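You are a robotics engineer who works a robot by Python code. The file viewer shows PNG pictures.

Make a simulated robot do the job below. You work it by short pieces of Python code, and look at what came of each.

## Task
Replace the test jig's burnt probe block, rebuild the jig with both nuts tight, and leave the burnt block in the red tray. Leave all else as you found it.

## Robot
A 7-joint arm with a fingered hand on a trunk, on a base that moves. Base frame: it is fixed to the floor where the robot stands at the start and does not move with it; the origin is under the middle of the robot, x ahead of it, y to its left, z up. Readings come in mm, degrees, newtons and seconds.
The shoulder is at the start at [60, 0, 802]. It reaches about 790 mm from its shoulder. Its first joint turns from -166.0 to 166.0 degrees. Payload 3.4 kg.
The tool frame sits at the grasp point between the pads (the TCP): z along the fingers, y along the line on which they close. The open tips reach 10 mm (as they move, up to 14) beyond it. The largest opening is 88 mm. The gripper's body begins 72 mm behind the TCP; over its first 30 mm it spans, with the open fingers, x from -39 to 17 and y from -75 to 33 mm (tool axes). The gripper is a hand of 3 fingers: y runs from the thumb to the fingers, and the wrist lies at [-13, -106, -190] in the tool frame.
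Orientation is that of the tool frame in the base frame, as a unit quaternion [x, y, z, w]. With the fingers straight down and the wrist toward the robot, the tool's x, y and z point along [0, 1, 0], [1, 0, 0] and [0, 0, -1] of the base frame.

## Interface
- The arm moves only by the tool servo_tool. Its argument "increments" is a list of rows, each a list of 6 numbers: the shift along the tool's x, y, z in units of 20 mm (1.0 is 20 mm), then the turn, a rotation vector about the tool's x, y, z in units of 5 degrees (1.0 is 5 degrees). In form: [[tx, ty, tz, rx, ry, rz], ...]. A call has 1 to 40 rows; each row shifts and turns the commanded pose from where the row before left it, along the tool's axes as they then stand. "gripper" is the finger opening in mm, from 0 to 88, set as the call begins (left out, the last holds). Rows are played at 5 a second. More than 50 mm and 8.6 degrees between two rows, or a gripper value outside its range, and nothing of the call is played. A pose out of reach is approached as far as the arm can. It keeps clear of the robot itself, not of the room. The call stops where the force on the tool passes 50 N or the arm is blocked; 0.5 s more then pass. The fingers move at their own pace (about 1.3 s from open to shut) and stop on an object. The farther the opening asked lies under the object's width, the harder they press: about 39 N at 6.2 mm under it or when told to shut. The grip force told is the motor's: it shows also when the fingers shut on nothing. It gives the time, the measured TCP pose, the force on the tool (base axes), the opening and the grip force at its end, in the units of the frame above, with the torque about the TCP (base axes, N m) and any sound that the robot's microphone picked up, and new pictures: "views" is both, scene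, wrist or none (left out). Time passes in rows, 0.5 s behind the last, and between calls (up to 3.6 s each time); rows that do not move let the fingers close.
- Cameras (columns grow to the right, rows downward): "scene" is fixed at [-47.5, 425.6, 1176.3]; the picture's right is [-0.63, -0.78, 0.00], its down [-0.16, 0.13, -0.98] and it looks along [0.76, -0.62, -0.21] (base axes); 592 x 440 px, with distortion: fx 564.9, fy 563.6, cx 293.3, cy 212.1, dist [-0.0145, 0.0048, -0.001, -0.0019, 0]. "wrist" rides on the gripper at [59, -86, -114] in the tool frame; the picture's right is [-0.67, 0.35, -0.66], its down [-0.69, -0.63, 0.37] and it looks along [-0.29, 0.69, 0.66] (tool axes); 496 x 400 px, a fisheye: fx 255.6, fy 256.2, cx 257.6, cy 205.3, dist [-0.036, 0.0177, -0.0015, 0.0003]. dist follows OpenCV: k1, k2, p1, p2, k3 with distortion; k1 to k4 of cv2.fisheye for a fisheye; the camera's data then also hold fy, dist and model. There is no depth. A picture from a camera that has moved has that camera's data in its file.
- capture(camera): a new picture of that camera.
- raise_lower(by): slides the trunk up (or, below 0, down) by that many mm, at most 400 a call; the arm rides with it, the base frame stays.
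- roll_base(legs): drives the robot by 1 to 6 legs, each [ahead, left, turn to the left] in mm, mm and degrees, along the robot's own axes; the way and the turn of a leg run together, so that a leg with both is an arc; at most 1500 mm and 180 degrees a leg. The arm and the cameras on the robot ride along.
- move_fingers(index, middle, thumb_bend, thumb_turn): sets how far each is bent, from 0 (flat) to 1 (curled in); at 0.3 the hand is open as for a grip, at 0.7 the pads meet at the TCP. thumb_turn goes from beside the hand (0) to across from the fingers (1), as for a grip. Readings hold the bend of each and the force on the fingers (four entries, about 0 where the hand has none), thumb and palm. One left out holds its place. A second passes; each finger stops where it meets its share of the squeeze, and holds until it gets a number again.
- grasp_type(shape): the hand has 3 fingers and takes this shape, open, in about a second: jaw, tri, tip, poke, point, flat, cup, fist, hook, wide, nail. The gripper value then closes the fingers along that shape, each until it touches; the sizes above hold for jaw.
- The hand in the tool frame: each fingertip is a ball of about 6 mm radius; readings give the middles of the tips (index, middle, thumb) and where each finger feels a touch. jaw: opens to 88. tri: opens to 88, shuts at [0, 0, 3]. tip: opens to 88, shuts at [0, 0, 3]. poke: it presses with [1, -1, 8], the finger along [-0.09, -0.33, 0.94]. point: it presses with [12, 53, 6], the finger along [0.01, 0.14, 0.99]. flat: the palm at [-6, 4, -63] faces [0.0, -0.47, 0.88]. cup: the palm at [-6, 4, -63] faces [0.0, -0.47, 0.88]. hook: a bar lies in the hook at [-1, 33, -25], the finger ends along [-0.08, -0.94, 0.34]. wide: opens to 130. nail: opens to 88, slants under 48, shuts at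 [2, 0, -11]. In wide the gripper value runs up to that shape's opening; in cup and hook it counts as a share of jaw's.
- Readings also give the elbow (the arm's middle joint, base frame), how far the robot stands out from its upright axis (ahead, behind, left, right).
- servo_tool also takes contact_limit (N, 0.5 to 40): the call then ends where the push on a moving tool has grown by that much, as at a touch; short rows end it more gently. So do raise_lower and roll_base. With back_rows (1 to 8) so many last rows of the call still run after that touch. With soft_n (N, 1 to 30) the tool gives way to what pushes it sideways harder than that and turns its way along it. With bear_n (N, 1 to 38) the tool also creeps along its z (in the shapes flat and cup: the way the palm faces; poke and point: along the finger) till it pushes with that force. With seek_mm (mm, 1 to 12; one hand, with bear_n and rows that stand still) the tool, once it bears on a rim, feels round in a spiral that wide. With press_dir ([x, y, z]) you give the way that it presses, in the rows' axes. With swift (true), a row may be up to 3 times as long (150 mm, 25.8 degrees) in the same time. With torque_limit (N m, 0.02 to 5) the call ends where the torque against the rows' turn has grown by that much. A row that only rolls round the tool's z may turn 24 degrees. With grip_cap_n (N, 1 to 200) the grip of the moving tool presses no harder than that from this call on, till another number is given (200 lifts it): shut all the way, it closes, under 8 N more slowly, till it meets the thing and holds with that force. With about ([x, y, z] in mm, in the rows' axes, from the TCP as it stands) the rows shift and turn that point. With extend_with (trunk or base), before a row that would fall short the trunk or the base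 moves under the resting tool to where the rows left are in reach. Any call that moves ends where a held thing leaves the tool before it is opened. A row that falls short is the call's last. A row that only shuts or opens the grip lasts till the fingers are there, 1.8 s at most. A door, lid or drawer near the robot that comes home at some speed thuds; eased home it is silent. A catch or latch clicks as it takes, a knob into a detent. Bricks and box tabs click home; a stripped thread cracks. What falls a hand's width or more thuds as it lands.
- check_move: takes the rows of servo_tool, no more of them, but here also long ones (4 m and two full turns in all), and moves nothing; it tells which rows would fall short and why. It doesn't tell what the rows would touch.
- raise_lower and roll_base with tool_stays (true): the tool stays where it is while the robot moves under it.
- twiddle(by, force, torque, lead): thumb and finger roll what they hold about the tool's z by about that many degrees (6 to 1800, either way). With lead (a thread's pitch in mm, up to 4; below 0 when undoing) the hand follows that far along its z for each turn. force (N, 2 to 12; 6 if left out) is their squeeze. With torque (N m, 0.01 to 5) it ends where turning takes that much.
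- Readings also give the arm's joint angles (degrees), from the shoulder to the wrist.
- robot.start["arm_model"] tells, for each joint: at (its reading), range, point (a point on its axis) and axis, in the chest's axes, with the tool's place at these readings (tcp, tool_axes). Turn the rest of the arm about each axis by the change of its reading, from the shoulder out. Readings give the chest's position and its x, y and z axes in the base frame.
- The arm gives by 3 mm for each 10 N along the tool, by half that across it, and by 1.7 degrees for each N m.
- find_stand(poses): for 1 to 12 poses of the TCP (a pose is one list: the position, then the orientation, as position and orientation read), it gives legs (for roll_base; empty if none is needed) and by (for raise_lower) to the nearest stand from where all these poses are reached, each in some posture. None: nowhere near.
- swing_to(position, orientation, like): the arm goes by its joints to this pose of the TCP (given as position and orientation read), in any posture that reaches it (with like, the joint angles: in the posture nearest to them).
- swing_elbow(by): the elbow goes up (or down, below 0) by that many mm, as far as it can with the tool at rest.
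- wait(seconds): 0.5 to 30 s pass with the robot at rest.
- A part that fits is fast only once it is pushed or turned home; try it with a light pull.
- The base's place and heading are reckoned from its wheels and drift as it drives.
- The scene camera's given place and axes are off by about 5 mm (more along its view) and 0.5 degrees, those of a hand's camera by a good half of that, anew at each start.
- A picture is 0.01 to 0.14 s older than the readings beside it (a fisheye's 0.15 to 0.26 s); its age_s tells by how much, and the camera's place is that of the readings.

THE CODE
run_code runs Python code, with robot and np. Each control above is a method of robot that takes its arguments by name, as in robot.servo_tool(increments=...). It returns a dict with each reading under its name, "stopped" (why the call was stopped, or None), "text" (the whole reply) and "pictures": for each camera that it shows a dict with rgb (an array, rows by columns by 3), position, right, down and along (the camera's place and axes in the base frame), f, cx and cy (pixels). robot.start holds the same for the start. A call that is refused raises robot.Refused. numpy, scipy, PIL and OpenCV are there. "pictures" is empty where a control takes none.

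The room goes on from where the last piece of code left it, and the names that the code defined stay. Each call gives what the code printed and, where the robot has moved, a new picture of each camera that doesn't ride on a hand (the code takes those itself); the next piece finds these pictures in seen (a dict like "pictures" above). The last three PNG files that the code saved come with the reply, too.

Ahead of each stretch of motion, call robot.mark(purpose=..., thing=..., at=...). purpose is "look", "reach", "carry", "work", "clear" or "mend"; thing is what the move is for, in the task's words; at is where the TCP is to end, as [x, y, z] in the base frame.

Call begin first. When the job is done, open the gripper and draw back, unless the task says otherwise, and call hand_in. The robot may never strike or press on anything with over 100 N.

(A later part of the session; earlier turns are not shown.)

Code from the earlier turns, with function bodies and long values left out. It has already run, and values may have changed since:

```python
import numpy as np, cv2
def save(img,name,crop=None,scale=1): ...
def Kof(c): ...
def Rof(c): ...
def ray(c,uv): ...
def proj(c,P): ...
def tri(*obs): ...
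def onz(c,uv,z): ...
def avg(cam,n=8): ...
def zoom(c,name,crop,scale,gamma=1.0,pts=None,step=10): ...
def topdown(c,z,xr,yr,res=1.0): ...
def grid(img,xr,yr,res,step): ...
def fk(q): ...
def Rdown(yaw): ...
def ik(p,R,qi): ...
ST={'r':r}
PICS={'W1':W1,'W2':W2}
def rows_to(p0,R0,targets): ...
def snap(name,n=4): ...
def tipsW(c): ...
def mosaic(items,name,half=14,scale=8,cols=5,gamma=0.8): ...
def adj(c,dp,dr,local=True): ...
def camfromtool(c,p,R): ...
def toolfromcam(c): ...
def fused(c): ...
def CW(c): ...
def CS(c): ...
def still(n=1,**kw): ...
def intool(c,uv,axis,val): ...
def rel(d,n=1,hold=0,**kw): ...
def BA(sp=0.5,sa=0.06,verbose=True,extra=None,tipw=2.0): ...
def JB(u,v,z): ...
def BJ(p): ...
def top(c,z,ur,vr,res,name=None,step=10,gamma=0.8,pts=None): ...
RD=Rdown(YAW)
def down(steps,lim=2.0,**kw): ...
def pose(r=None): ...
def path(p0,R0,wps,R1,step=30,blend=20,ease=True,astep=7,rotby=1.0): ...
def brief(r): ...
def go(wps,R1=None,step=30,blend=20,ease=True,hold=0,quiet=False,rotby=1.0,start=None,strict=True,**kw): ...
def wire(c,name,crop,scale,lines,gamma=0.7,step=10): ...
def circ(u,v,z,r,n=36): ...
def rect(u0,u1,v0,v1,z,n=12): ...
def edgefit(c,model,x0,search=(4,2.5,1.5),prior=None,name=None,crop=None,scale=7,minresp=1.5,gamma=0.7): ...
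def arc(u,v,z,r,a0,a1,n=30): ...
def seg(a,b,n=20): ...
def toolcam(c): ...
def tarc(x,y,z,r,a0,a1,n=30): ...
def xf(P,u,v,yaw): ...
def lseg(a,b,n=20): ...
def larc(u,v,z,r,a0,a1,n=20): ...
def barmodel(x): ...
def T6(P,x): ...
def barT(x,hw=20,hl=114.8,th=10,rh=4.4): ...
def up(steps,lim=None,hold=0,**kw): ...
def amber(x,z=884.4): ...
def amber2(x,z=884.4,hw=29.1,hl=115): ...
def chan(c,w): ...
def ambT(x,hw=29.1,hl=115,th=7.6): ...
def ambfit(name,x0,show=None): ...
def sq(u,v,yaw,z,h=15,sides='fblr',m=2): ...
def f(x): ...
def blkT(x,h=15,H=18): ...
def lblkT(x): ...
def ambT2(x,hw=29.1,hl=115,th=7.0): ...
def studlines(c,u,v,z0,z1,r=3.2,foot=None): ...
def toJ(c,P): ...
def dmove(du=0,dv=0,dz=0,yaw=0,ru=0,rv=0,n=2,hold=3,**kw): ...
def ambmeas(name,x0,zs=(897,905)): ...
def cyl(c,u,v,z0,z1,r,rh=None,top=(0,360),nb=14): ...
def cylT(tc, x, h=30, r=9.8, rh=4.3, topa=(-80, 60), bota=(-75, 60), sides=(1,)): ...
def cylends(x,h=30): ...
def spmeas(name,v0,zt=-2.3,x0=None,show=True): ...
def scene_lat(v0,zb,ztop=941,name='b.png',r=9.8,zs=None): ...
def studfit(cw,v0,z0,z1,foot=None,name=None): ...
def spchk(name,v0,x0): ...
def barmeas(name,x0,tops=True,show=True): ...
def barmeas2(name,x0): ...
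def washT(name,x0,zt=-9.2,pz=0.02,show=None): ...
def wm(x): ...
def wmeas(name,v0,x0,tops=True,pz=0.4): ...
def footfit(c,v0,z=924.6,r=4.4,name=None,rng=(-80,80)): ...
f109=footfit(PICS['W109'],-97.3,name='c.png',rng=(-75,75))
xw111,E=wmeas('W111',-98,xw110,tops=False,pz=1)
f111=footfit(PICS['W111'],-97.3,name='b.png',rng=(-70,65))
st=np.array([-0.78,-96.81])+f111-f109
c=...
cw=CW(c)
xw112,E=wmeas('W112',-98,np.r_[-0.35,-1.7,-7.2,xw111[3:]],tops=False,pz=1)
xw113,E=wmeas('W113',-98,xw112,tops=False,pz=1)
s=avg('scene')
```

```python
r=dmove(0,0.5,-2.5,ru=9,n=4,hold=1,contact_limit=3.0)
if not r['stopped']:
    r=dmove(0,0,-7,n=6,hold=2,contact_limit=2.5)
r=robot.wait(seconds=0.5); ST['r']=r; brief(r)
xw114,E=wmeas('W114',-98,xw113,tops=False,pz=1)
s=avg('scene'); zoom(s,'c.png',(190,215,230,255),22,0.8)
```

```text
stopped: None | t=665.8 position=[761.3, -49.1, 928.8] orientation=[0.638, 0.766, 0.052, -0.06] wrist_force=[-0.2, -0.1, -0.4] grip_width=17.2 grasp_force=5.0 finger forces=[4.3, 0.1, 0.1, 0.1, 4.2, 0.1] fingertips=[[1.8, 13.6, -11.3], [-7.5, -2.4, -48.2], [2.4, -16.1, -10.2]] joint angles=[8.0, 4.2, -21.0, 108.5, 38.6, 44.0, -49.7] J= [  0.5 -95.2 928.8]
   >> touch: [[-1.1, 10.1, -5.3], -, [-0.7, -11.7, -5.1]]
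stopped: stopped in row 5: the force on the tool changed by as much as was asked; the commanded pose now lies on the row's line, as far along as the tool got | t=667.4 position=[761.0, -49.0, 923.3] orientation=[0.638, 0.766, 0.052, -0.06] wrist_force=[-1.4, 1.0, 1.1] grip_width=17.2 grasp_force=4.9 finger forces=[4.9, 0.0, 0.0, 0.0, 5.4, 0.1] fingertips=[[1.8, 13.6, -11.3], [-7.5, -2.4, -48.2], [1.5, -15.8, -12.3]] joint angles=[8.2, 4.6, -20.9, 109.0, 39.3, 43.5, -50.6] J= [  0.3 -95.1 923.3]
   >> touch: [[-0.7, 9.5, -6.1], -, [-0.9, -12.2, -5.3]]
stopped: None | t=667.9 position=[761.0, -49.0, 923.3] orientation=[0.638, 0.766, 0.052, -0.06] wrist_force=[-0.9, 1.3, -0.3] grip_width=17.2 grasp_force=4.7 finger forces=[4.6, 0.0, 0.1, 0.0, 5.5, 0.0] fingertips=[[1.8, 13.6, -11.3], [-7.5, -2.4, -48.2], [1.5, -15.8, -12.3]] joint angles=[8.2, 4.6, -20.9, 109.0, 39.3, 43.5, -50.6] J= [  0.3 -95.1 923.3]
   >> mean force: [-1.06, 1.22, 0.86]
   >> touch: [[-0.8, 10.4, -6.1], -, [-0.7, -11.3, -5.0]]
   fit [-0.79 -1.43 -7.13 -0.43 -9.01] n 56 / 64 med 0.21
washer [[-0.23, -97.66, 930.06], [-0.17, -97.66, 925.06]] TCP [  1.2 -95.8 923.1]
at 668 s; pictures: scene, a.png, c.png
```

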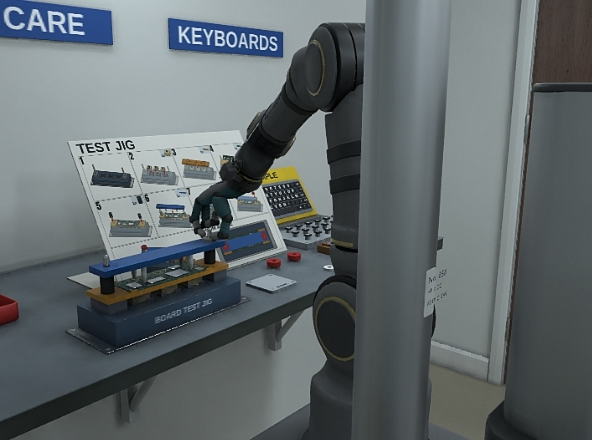

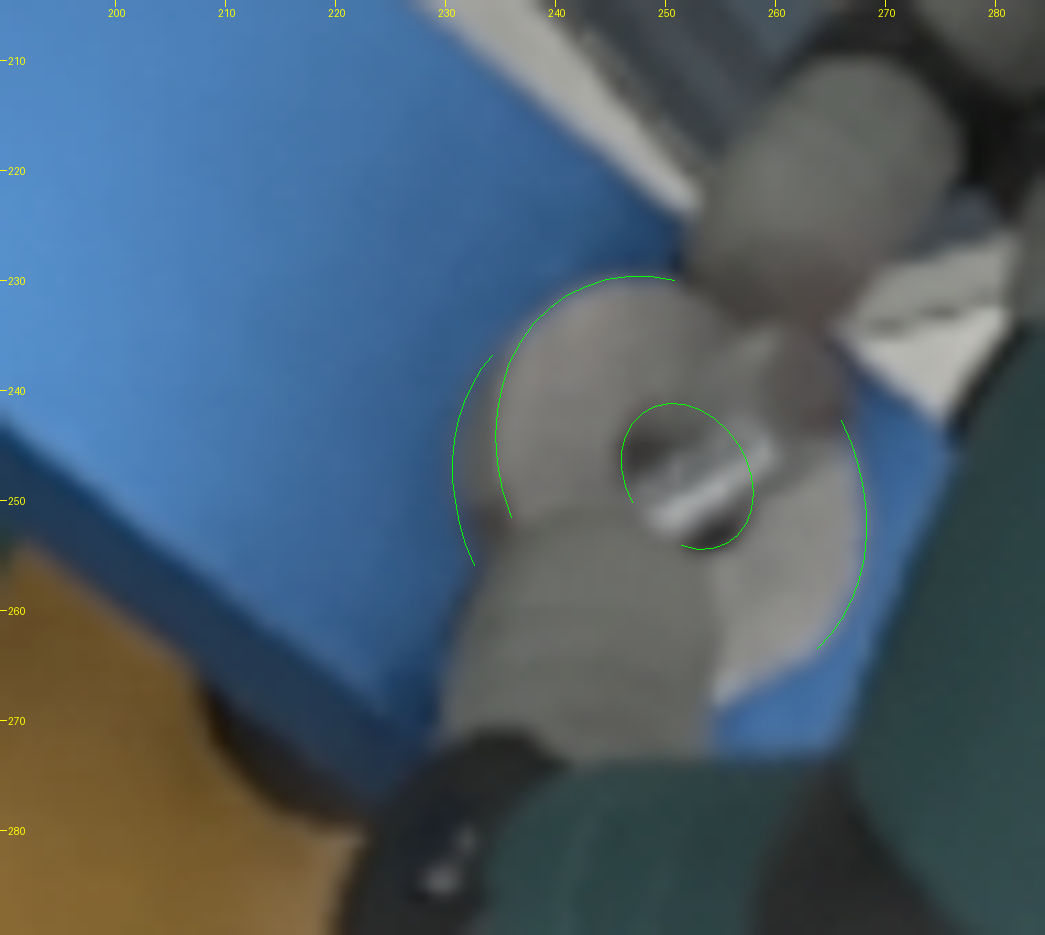

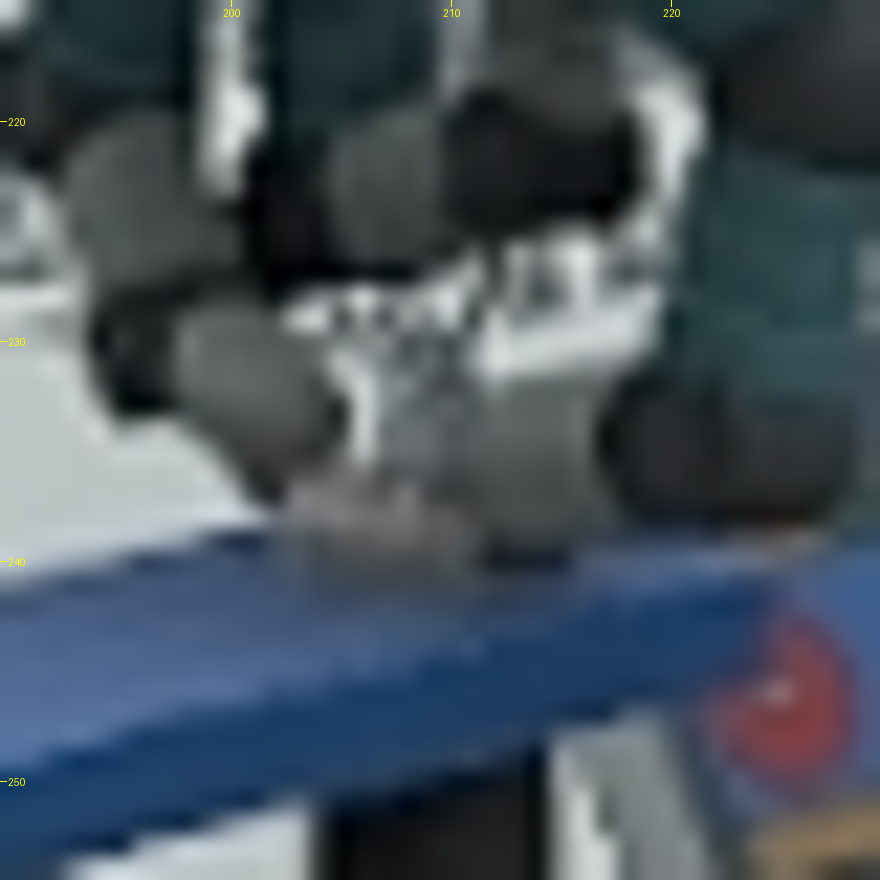

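```python
robot.mark(purpose='clear',thing='right washer',at=JB(1,-96,960).tolist())
r=still(1,gripper=31)
robot.mark(purpose='reach',thing='left washer',at=JB(-51.5,-367.2,816).tolist())
r=go([JB(1,-96,975),JB(-42,-310,965),JB(-51.5,-367.2,890),JB(-51.5,-367.2,826)],RD,step=28,blend=22,hold=5)
c=snap('W115'); cw=CW(c)
xw=edgefit(cw,lambda x:cyl(cw,x[0],x[1],x[2],x[2]+5,x[3],x[4]),[-52,-367.5,819.7,11.9,4.25],prior=[5,5,0.1,0.1,0.1],search=(5,3,2,1.5),name='c.png')
p,R=fused(c); print('washer in tool',(R.T@(JB(xw[0],xw[1],824.7)-p)).round(2))
s=avg('scene'); PICS['S115']=s; zoom(s,'b.png',(170,215,345,300),6,0.8)
```

```text
stopped: None | t=669.3 position=[761.4, -49.4, 923.1] orientation=[0.638, 0.766, 0.052, -0.06] wrist_force=[0.8, 0.6, 0.2] grip_width=30.7 grasp_force=0.1 finger forces=[0.0, 0.0, 0.0, 0.0, 0.1, 0.0] fingertips=[[1.2, 21.8, -10.3], [-8.5, -2.9, -38.9], [0.7, -21.8, -10.6]] joint angles=[8.2, 4.7, -20.9, 108.9, 39.3, 43.5, -50.7] J= [  0.6 -95.5 923.1]
   >> mean force: [-0.06, 0.28, 0.4]
stopped: None | t=674.0 position=[755.4, -325.3, 826.6] orientation=[0.643, 0.766, 0.0, -0.002] wrist_force=[-0.6, -0.3, 0.3] grip_width=30.3 grasp_force=0.0 finger forces=[0.0, 0.0, 0.1, 0.0, 0.0, 0.1] fingertips=[[1.2, 21.8, -10.3], [-8.5, -2.9, -38.9], [0.7, -21.8, -10.6]] joint angles=[41.7, 41.1, -23.1, 77.2, 57.9, 57.1, -88.5] J= [ -53.4 -366.2  826.6]
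   >> mean force: [0.03, 0.15, 0.33]
   err [-1.   0.4  0.7] ang [ 0.11  0.18 -0.05] J [ -52.4 -366.6  826.7]
   fit [ -52.98 -368.94  819.7    11.97    4.25] n 43 / 48 med 0.1
washer in tool [-2.35 -0.52  2.  ]
at 674 s; pictures: scene, c.png, b.png
```

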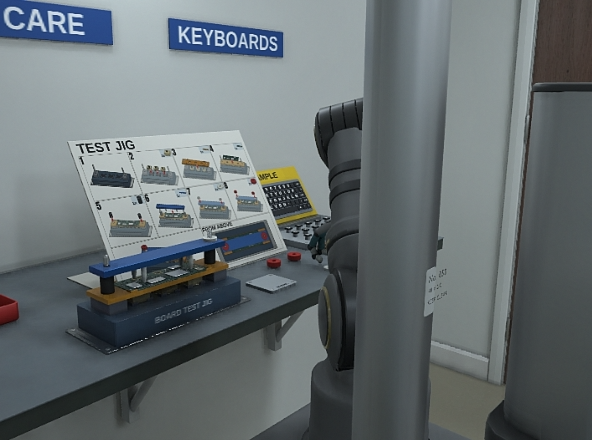

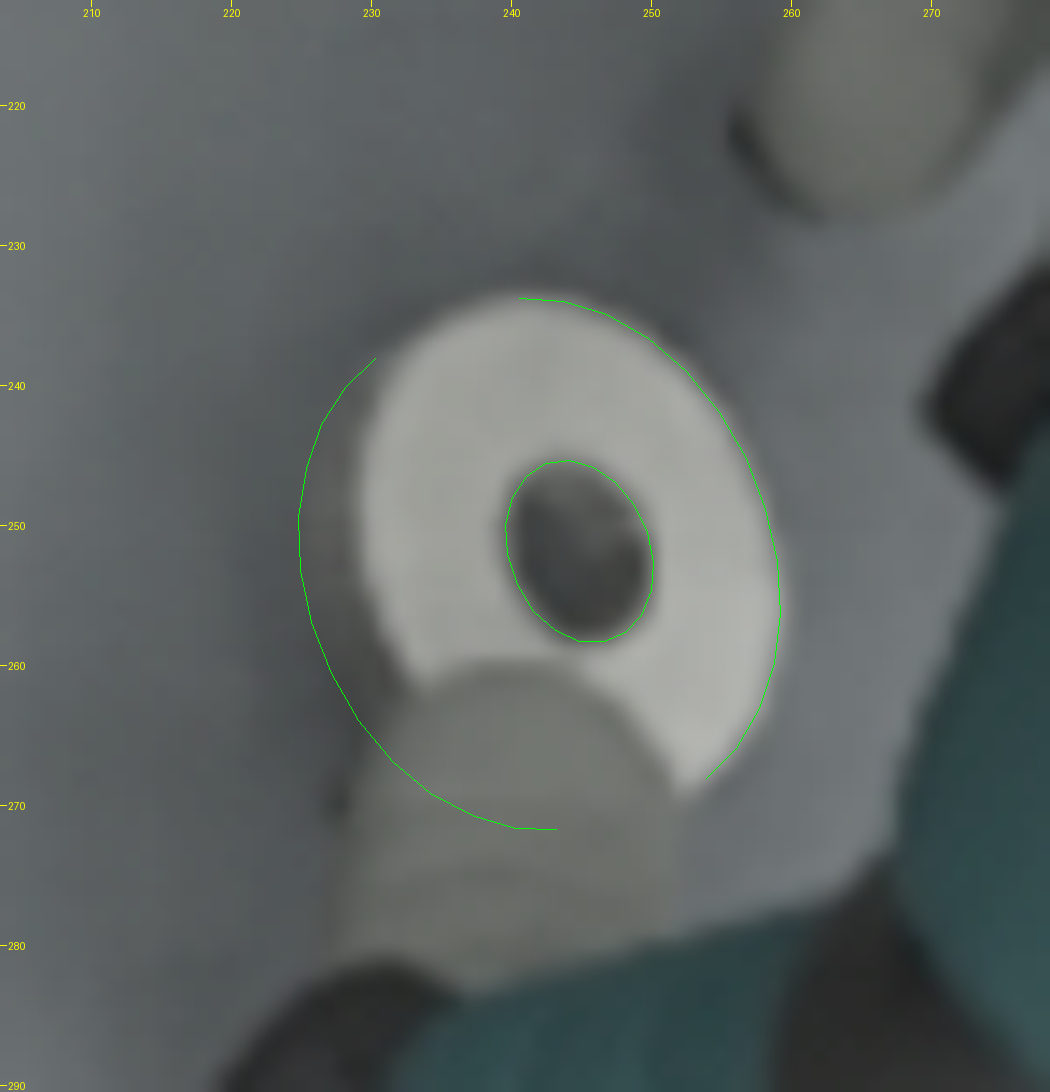

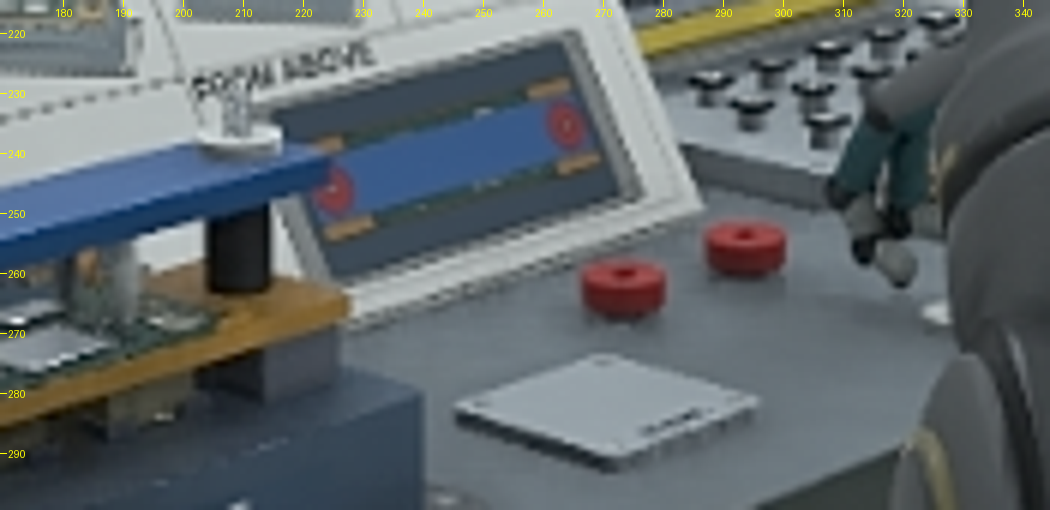

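```python
r=rel([-1.8,0.3,6.5],3,hold=0)
r=down([1.5,1.2,1,1,0.8,0.8,0.7],lim=1.8)
r=still(2)
xw=washT('W116',[-0.3,-0.8],show='a.png')
```

```text
stopped: None | t=675.2 position=[757.6, -328.4, 820.3] orientation=[0.643, 0.766, 0.0, -0.002] wrist_force=[-0.4, 0.5, 0.6] grip_width=30.3 grasp_force=0.1 finger forces=[0.1, 0.1, 0.0, 0.0, 0.0, 0.1] fingertips=[[1.2, 21.8, -10.3], [-8.5, -2.9, -38.9], [0.7, -21.8, -10.6]] joint angles=[42.2, 42.3, -22.8, 76.4, 58.3, 56.9, -88.8] J= [ -51.7 -369.6  820.3]
stopped: stopped in row 6: the force on the tool changed by as much as was asked; the commanded pose now lies on the row's line, as far along as the tool got | t=676.8 position=[757.1, -328.0, 817.1] orientation=[0.643, 0.766, 0.0, -0.002] wrist_force=[0.7, -0.3, 0.7] grip_width=30.8 grasp_force=0.0 finger forces=[0.2, 0.0, 0.0, 0.0, 0.1, 0.1] fingertips=[[1.5, 21.8, -11.3], [-8.5, -2.9, -38.9], [0.7, -21.8, -10.6]] joint angles=[41.2, 43.1, -24.6, 76.6, 60.1, 57.2, -90.1] J= [ -52.2 -369.1  817.1]
stopped: None | t=677.3 position=[757.5, -327.6, 817.1] orientation=[0.643, 0.766, 0.0, -0.002] wrist_force=[0.2, -0.4, 1.0] grip_width=30.9 grasp_force=0.0 finger forces=[0.6, 0.1, 0.0, 0.0, 0.0, 0.1] fingertips=[[1.5, 21.8, -11.3], [-8.5, -2.9, -38.9], [0.7, -21.8, -10.6]] joint angles=[41.1, 43.1, -24.6, 76.7, 60.1, 57.1, -90.0] J= [ -51.7 -368.8  817.1]
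   >> mean force: [-0.12, -0.16, 0.13]
   >> touch: [[4.3, 19.0, -3.7], -, -]
   fit [ 1.67 -1.15 -9.2   0.52 -0.32] n 48 / 48 med 0.1
at 677 s; pictures: scene, a.png
```

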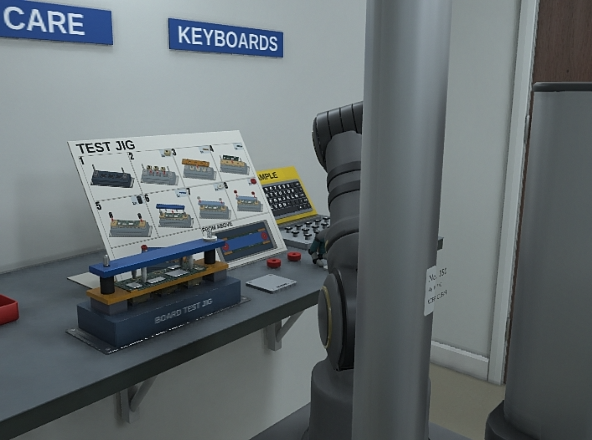

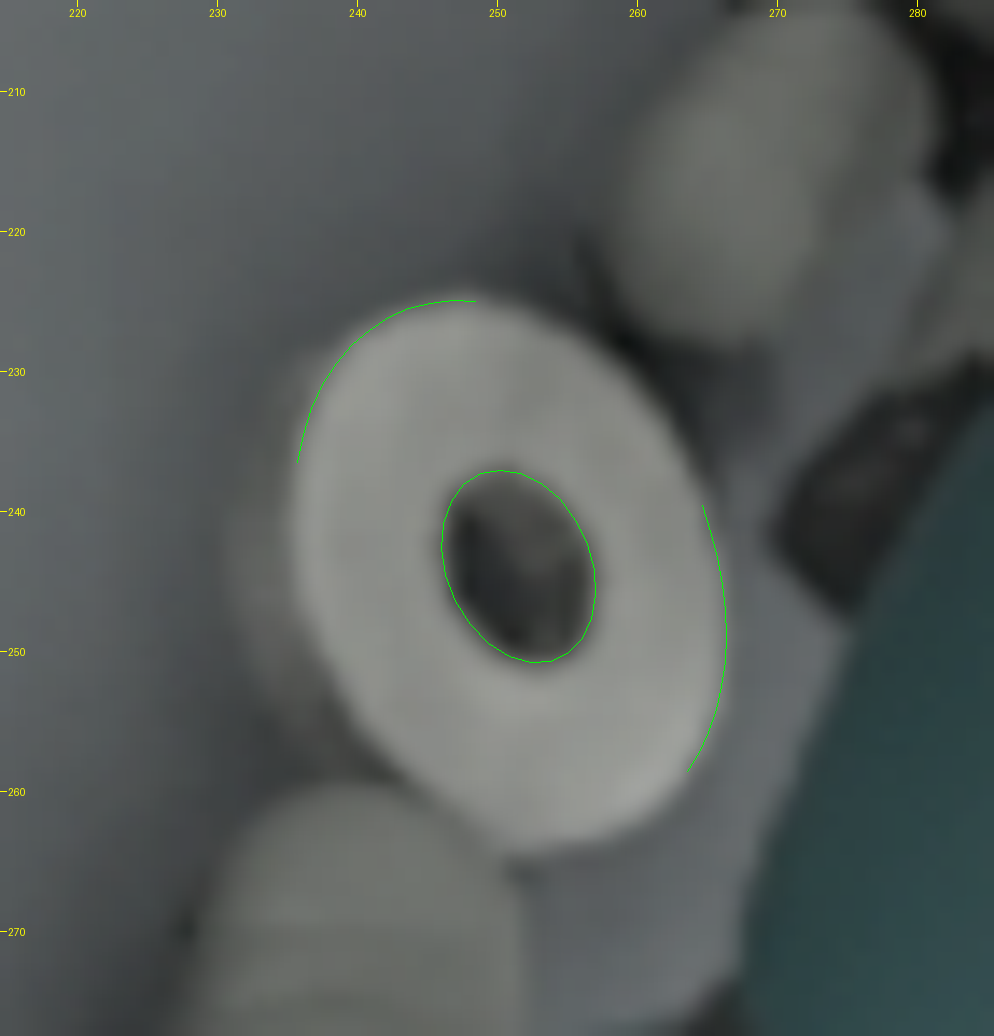

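```python
r=rel([2.1,-0.2,-0.1],1,hold=2)
xw=washT('W117',[-0.4,-1])
if -1.1<xw[0]<0.25:
    r=still(3,gripper=0,grip_cap_n=5,bear_n=3)
    xw=washT('W118',xw,show='a.png')
    robot.mark(purpose='carry',thing='left washer',at=JB(1,99,922).tolist())
    r=up([3,5,8],hold=2)
    c=snap('W119'); tc=toolcam(c)
    xw119=edgefit(tc,wm,[xw[0],xw[1],-7.3,0,-8],prior=[3,3,3,8,12],search=(5,4,2.5,1.5,1),name='b.png')
```

```text
stopped: None | t=678.0 position=[756.6, -324.4, 816.3] orientation=[0.643, 0.766, 0.0, -0.002] wrist_force=[-0.2, 0.6, 0.2] grip_width=30.9 grasp_force=0.1 finger forces=[0.0, 0.1, 0.1, 0.0, 0.0, 0.1] fingertips=[[0.8, 21.3, -9.4], [-8.5, -2.9, -38.9], [0.7, -21.8, -10.6]] joint angles=[40.8, 42.6, -24.6, 77.3, 60.0, 56.9, -90.0] J= [ -52.  -365.5  816.3]
   >> mean force: [-0.2, -0.13, 0.18]
   fit [-0.37 -2.37 -9.2   0.25  0.36] n 48 / 48 med 0.1
stopped: None | t=680.2 position=[754.7, -324.8, 816.0] orientation=[0.643, 0.766, 0.0, -0.002] wrist_force=[-0.7, -0.2, 2.6] grip_width=18.4 grasp_force=5.1 finger forces=[5.8, 0.0, 0.0, 0.0, 5.7, 0.1] fingertips=[[2.1, 14.8, -10.2], [-7.1, -3.0, -47.3], [1.7, -17.1, -11.2]] joint angles=[40.9, 42.7, -24.5, 77.3, 60.1, 56.9, -90.1] J= [ -54.  -365.6  816. ]
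   >> mean force: [0.05, -0.43, 2.58]
   >> touch: [[-1.0, 11.3, -6.4], -, [-1.1, -12.5, -6.6]]
   fit [-0.57 -2.24 -9.2   0.25 -0.03] n 48 / 48 med 0.1
stopped: None | t=681.3 position=[755.3, -324.6, 830.4] orientation=[0.642, 0.767, 0.0, -0.002] wrist_force=[0.8, 0.1, 0.8] grip_width=18.0 grasp_force=4.7 finger forces=[5.1, 0.0, 0.1, 0.0, 5.5, 0.0] fingertips=[[2.1, 13.3, -10.3], [-6.5, -1.8, -47.5], [1.7, -17.1, -11.2]] joint angles=[40.5, 41.2, -25.1, 77.1, 58.9, 58.1, -88.6] J= [ -53.3 -365.5  830.4]
   >> mean force: [-0.07, 0.07, 0.05]
   >> touch: [[-0.9, 10.6, -6.4], -, [-1.4, -13.0, -5.1]]
   fit [-1.21 -1.59 -7.76 -0.81 -0.58] n 64 / 64 med 0.11
at 681 s; pictures: scene, a.png, b.png
```

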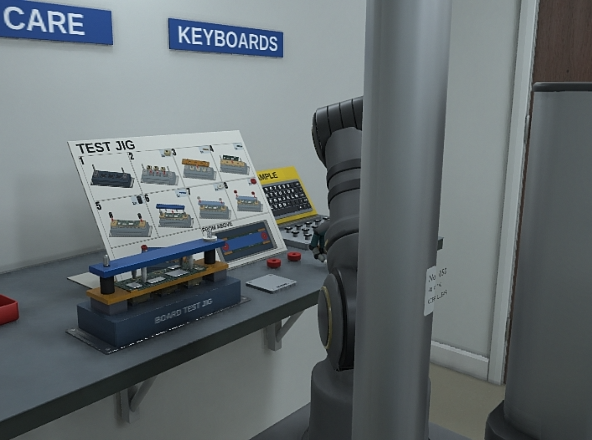

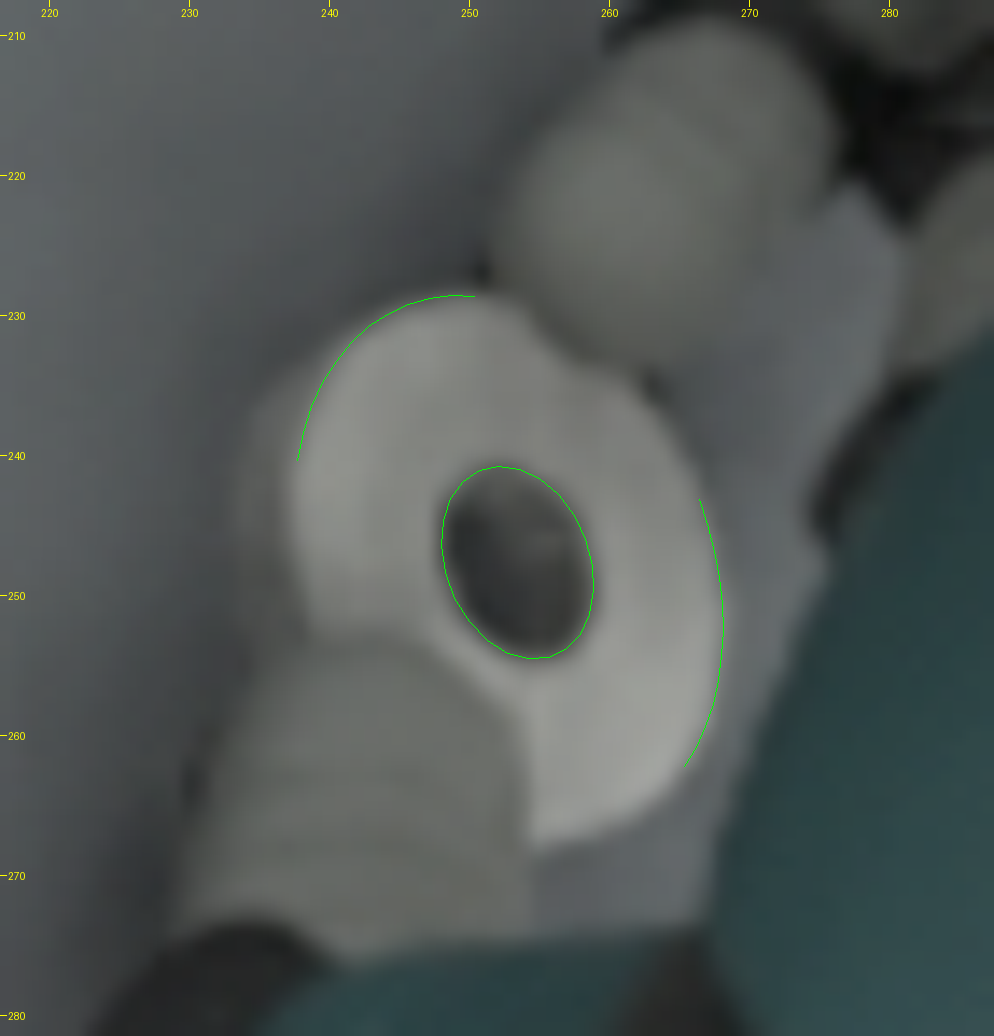

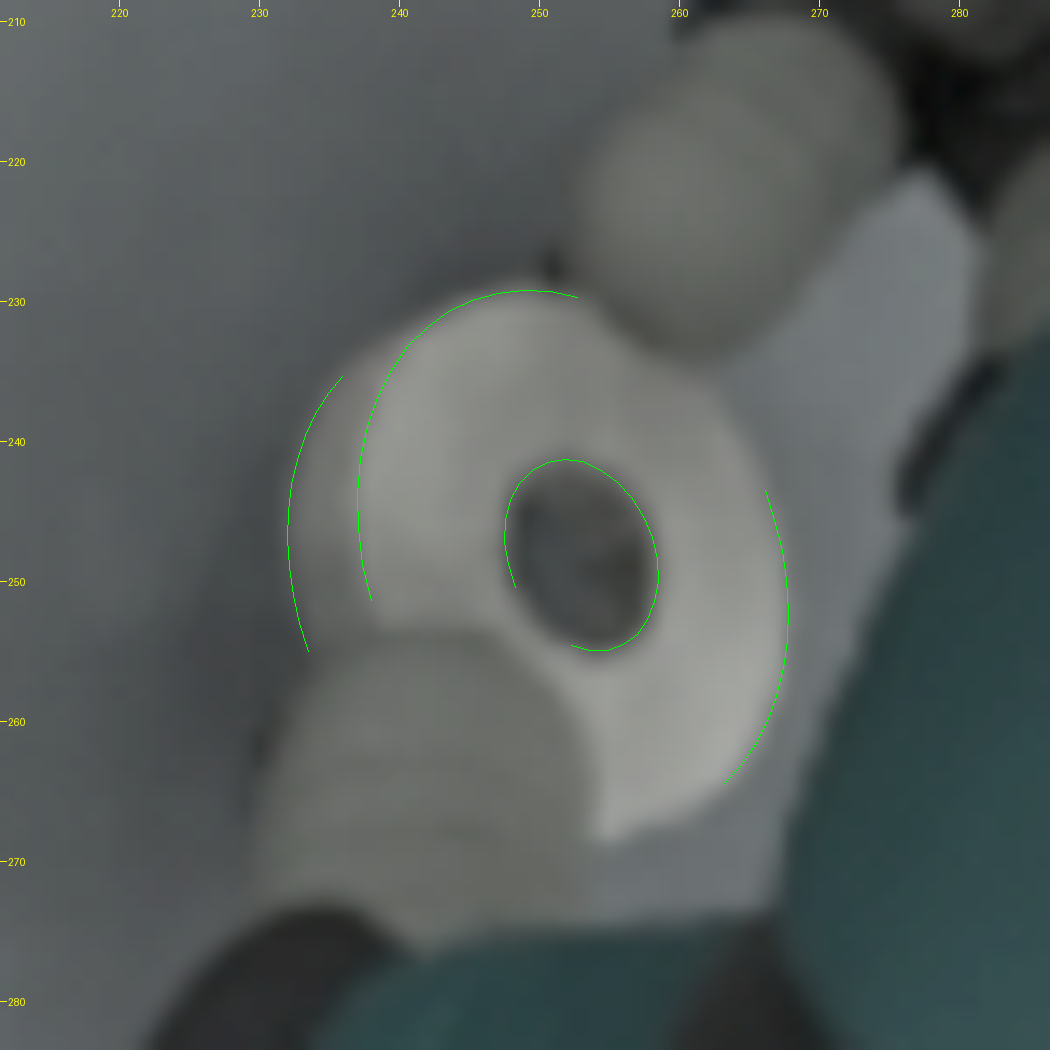

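```python
B=T6(np.array([[0,0,5.]]),np.r_[xw119,0])[0]; print(B)
tu,tv=0.0-B[1],98.0-B[0]
r=go([JB(-50,-355,900),JB(-30,-250,980),JB(tu,tv,980),JB(tu,tv,963+B[2])],RD,step=24,blend=35,hold=5)
xw120,E=wmeas('W120',98,xw119)
f120=footfit(PICS['W120'],98,name='c.png',rng=(-70,70))
```

```text
[-1.25818296 -1.51454218 -2.7621764 ]
stopped: None | t=687.8 position=[729.5, 143.5, 961.2] orientation=[0.643, 0.766, -0.001, 0.003] wrist_force=[-0.6, -0.6, 0.3] grip_width=18.0 grasp_force=3.2 finger forces=[4.2, 0.1, 0.1, 0.0, 4.1, 0.0] fingertips=[[3.0, 15.2, -10.1], [-7.9, -2.9, -45.8], [1.9, -17.6, -10.8]] joint angles=[-2.1, -6.4, 8.4, 112.8, -8.7, 37.2, 14.9] J= [  2.8 100.  961.2]
   >> mean force: [-0.33, -0.08, -0.1]
   >> touch: [[-1.2, 11.5, -5.1], -, [-0.3, -12.4, -6.1]]
   err [1.4 0.6 1. ] ang [-0.35 -0.2  -0.07] J [  3.   99.7 961.2]
   fit [-2.1  -0.05 -6.4   0.25  4.49] n 60 / 64 med 0.19
washer [[2.9, 97.6, 967.61], [2.89, 97.96, 962.63]] TCP [  3.   99.7 961.2]
   fit [ 0.28 98.39  3.06] n 30 / 30 med 0.1
washer bottom-stud [ 2.61 -0.43] gap 19.6
   fit [ 1.12 97.86] n 24 / 24 med 0.1
at 688 s; pictures: scene, a.png, c.png
```

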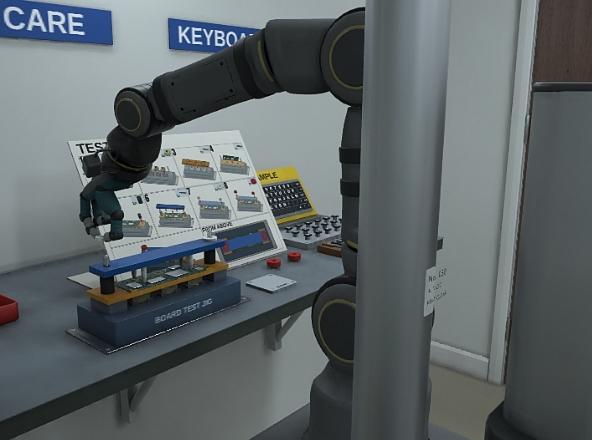

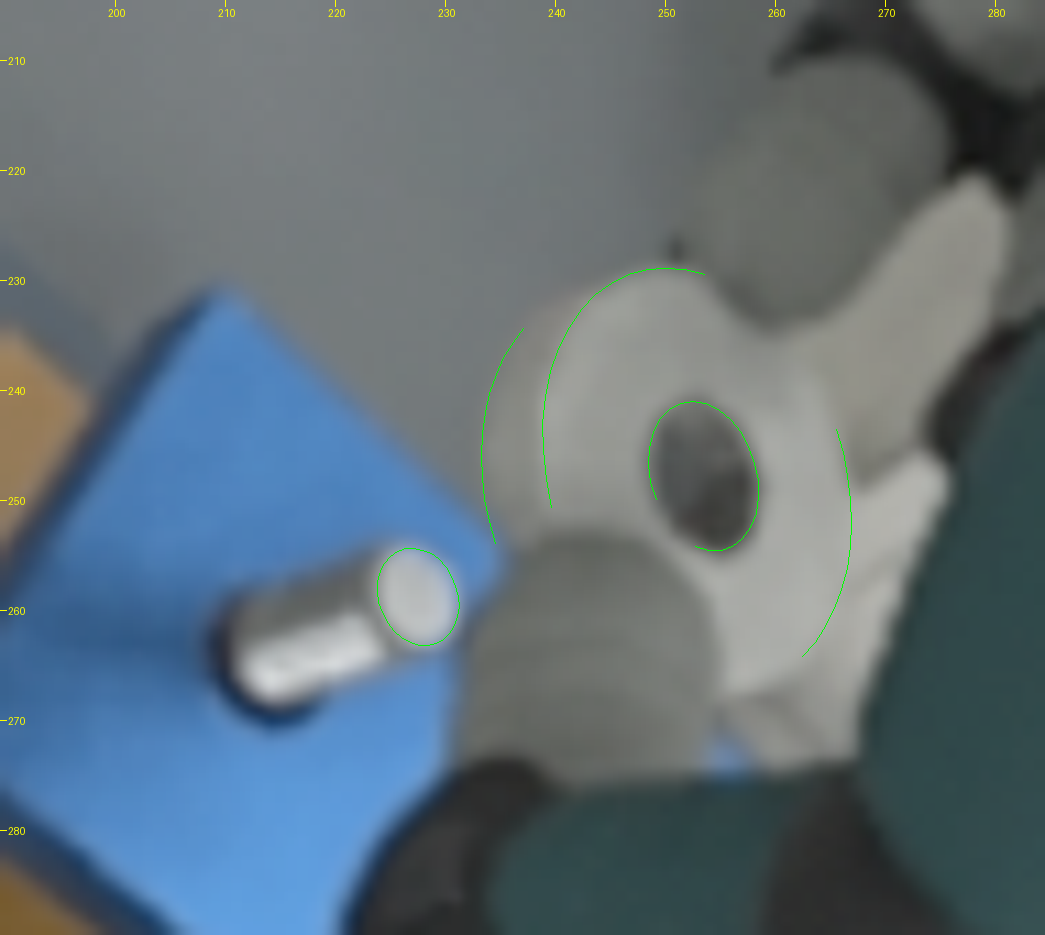

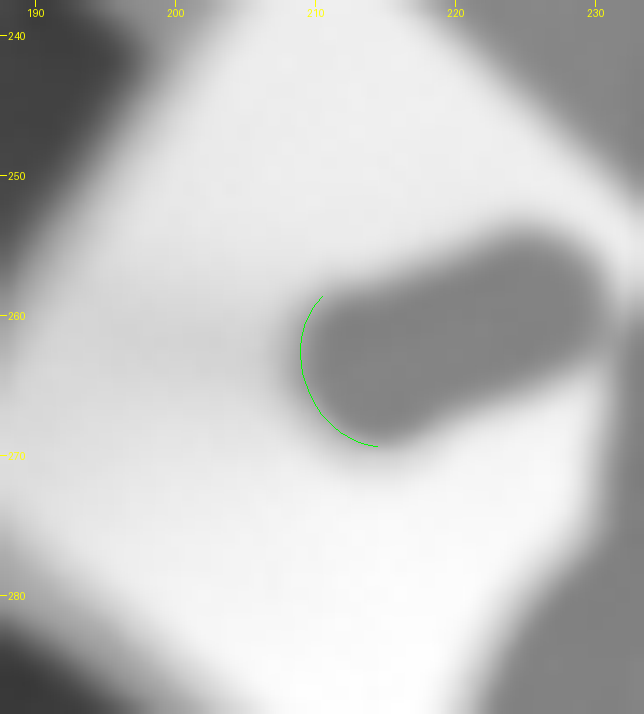

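```python
dmove(-1.9,0.1,-16.5,n=4,hold=3)
xw121,E=wmeas('W121',98,np.r_[-1.6,-0.7,-7.1,xw120[3:]],tops=False,pz=0.05)
f121=footfit(PICS['W121'],98,name='b.png',rng=(-70,70))
st=np.array([0.28,98.39])+f121-f120; print('stud',st,'bottom-stud',E[1,:2]-st,'top-stud',E[0,:2]-st)
s=avg('scene'); zoom(s,'c.png',(85,232,125,272),22,0.8)
```

```text
stopped: None | t=689.3 position=[726.8, 143.0, 943.3] orientation=[0.643, 0.766, -0.001, 0.003] wrist_force=[0.1, -0.4, -0.1] grip_width=18.0 grasp_force=3.0 finger forces=[4.2, 0.0, 0.0, 0.0, 4.3, 0.0] fingertips=[[3.0, 15.2, -10.1], [-7.9, -2.9, -45.8], [1.9, -17.6, -10.8]] joint angles=[-2.0, -5.8, 8.7, 115.6, -9.7, 33.9, 16.1] J= [  0.   99.9 943.3]
   >> mean force: [0.03, -0.01, -0.11]
   >> touch: [[-1.2, 10.9, -5.3], -, [-1.3, -13.3, -5.8]]
   fit [-1.79 -0.63 -7.1   1.01  4.88] n 64 / 64 med 0.11
washer [[0.17, 97.81, 950.26], [0.1, 98.2, 945.27]] TCP [  0.8  99.6 943.1]
   fit [ 0.19 97.57] n 24 / 24 med 0.2
stud [-0.65739781 98.09653035] bottom-stud [0.75739781 0.10346965] top-stud [ 0.82739781 -0.28653035]
at 689 s; pictures: scene, a.png, b.png, c.png
```

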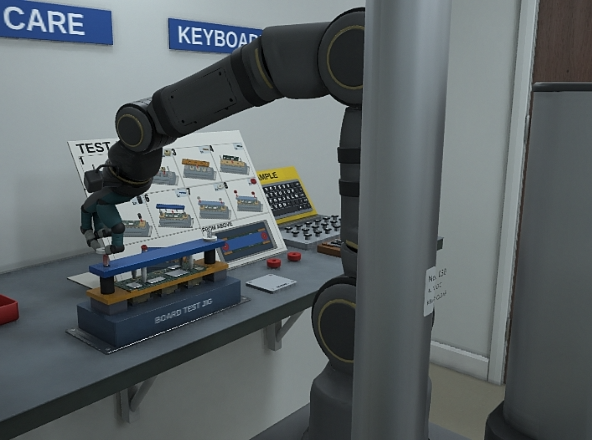

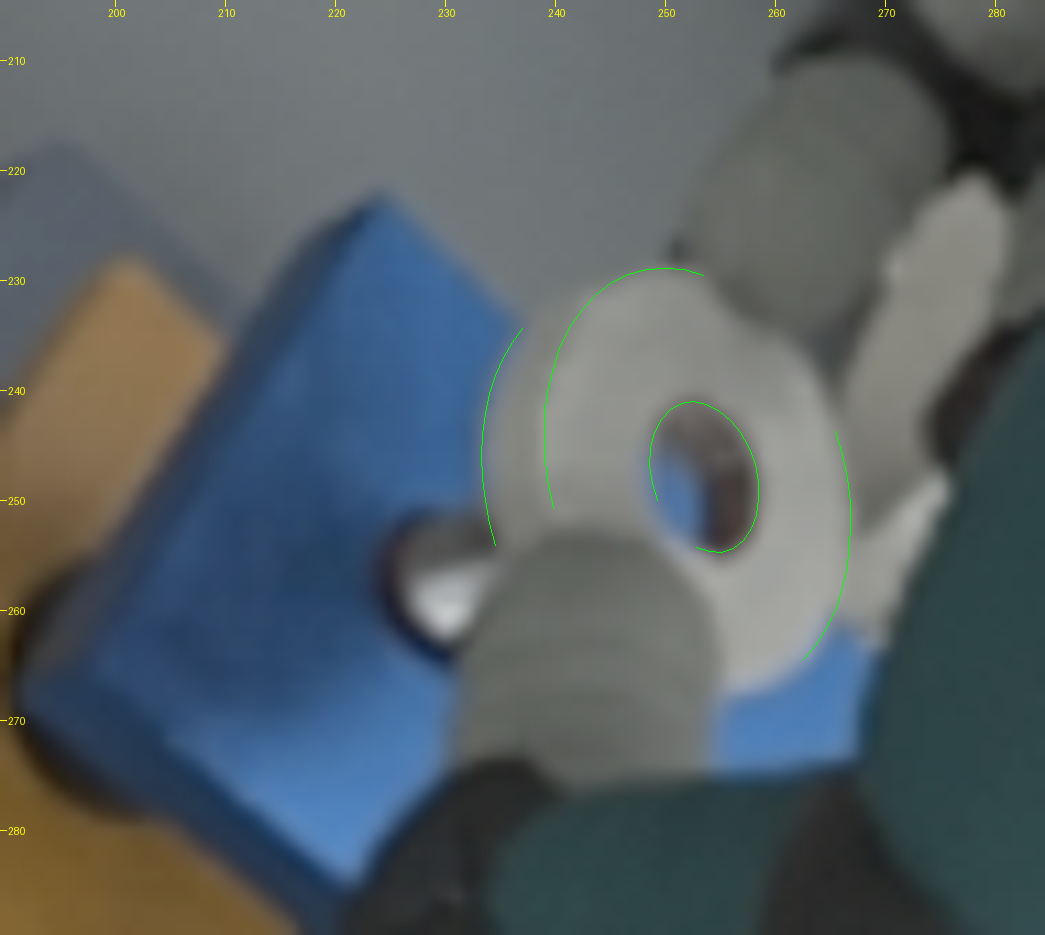

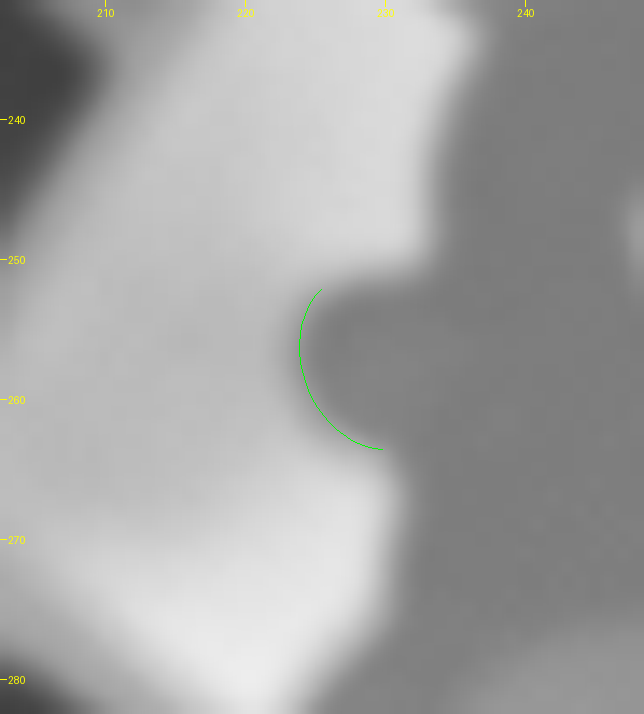

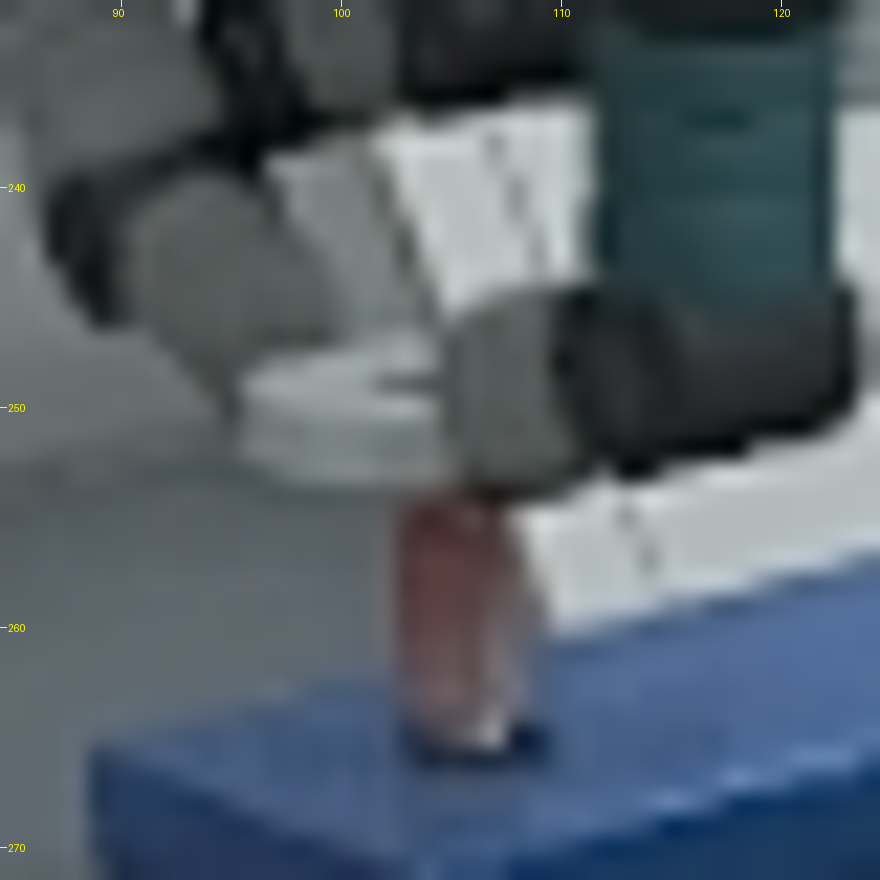

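```python
r=dmove(-0.6,-0.3,-0.3,n=1,hold=1)
r=dmove(0,0,-8,n=7,hold=0,contact_limit=1.8)
if not r['stopped']:
    r=dmove(0,0.1,-14.5,n=10,hold=2,contact_limit=2.5)
r=robot.wait(seconds=0.5); ST['r']=r; brief(r)
xw122,E=wmeas('W122',98,xw121,tops=False,pz=0.5)
s=avg('scene'); zoom(s,'c.png',(85,237,125,277),22,0.8)
```

```text
stopped: None | t=689.8 position=[726.8, 143.0, 943.4] orientation=[0.643, 0.766, -0.001, 0.003] wrist_force=[-1.1, 1.1, -0.7] grip_width=18.0 grasp_force=3.2 finger forces=[4.2, 0.0, 0.0, 0.0, 4.3, 0.0] fingertips=[[3.0, 15.2, -10.1], [-7.9, -2.9, -45.8], [1.9, -17.6, -10.8]] joint angles=[-2.0, -5.8, 8.7, 115.6, -9.7, 33.9, 16.1] J= [  0.   99.9 943.4]
   >> touch: [[-1.0, 11.5, -5.3], -, [-1.0, -12.9, -5.7]]
stopped: None | t=691.6 position=[727.5, 143.2, 934.1] orientation=[0.643, 0.766, -0.001, 0.003] wrist_force=[-0.1, -0.2, -0.4] grip_width=18.0 grasp_force=2.6 finger forces=[3.6, 0.0, 0.0, 0.0, 3.8, 0.0] fingertips=[[3.0, 15.2, -10.1], [-7.9, -2.9, -45.8], [0.8, -16.5, -12.3]] joint angles=[-1.9, -5.5, 8.8, 116.9, -10.2, 32.4, 16.7] J= [  0.7 100.  934.1]
   >> touch: [[-0.9, 10.7, -6.4], -, [-2.4, -12.5, -5.8]]
stopped: stopped in row 7: the force on the tool changed by as much as was asked; the commanded pose now lies on the row's line, as far along as the tool got | t=693.6 position=[727.3, 142.5, 928.0] orientation=[0.643, 0.766, -0.001, 0.003] wrist_force=[0.5, 0.3, 0.3] grip_width=17.4 grasp_force=5.5 finger forces=[5.0, 0.0, 0.0, 0.1, 4.9, 0.0] fingertips=[[1.3, 14.4, -9.4], [-7.2, -2.2, -46.4], [1.3, -17.0, -10.7]] joint angles=[-1.9, -5.2, 8.8, 117.8, -10.6, 31.3, 17.1] J= [  0.4  99.4 928. ]
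   >> touch: [[0.7, 11.6, -5.8], -, [-0.8, -12.9, -5.7]]
stopped: None | t=694.1 position=[727.3, 142.5, 928.1] orientation=[0.643, 0.766, -0.001, 0.003] wrist_force=[0.5, -0.4, 0.1] grip_width=17.4 grasp_force=5.3 finger forces=[4.9, 0.0, 0.0, 0.0, 5.0, 0.0] fingertips=[[1.3, 14.4, -9.4], [-7.2, -2.2, -46.4], [1.3, -17.0, -10.7]] joint angles=[-1.9, -5.2, 8.8, 117.8, -10.6, 31.2, 17.1] J= [  0.4  99.4 928.1]
   >> mean force: [-0.01, 0.19, 0.28]
   >> touch: [[0.0, 11.3, -6.2], -, [-0.7, -12.7, -6.7]]
   fit [-1.11 -1.16 -7.43  2.43  2.15] n 55 / 64 med 0.2
washer [[-0.7, 97.88, 936.01], [-0.9, 98.04, 931.01]] TCP [  0.5  98.9 928.6]
at 694 s; pictures: scene, a.png, c.png
```

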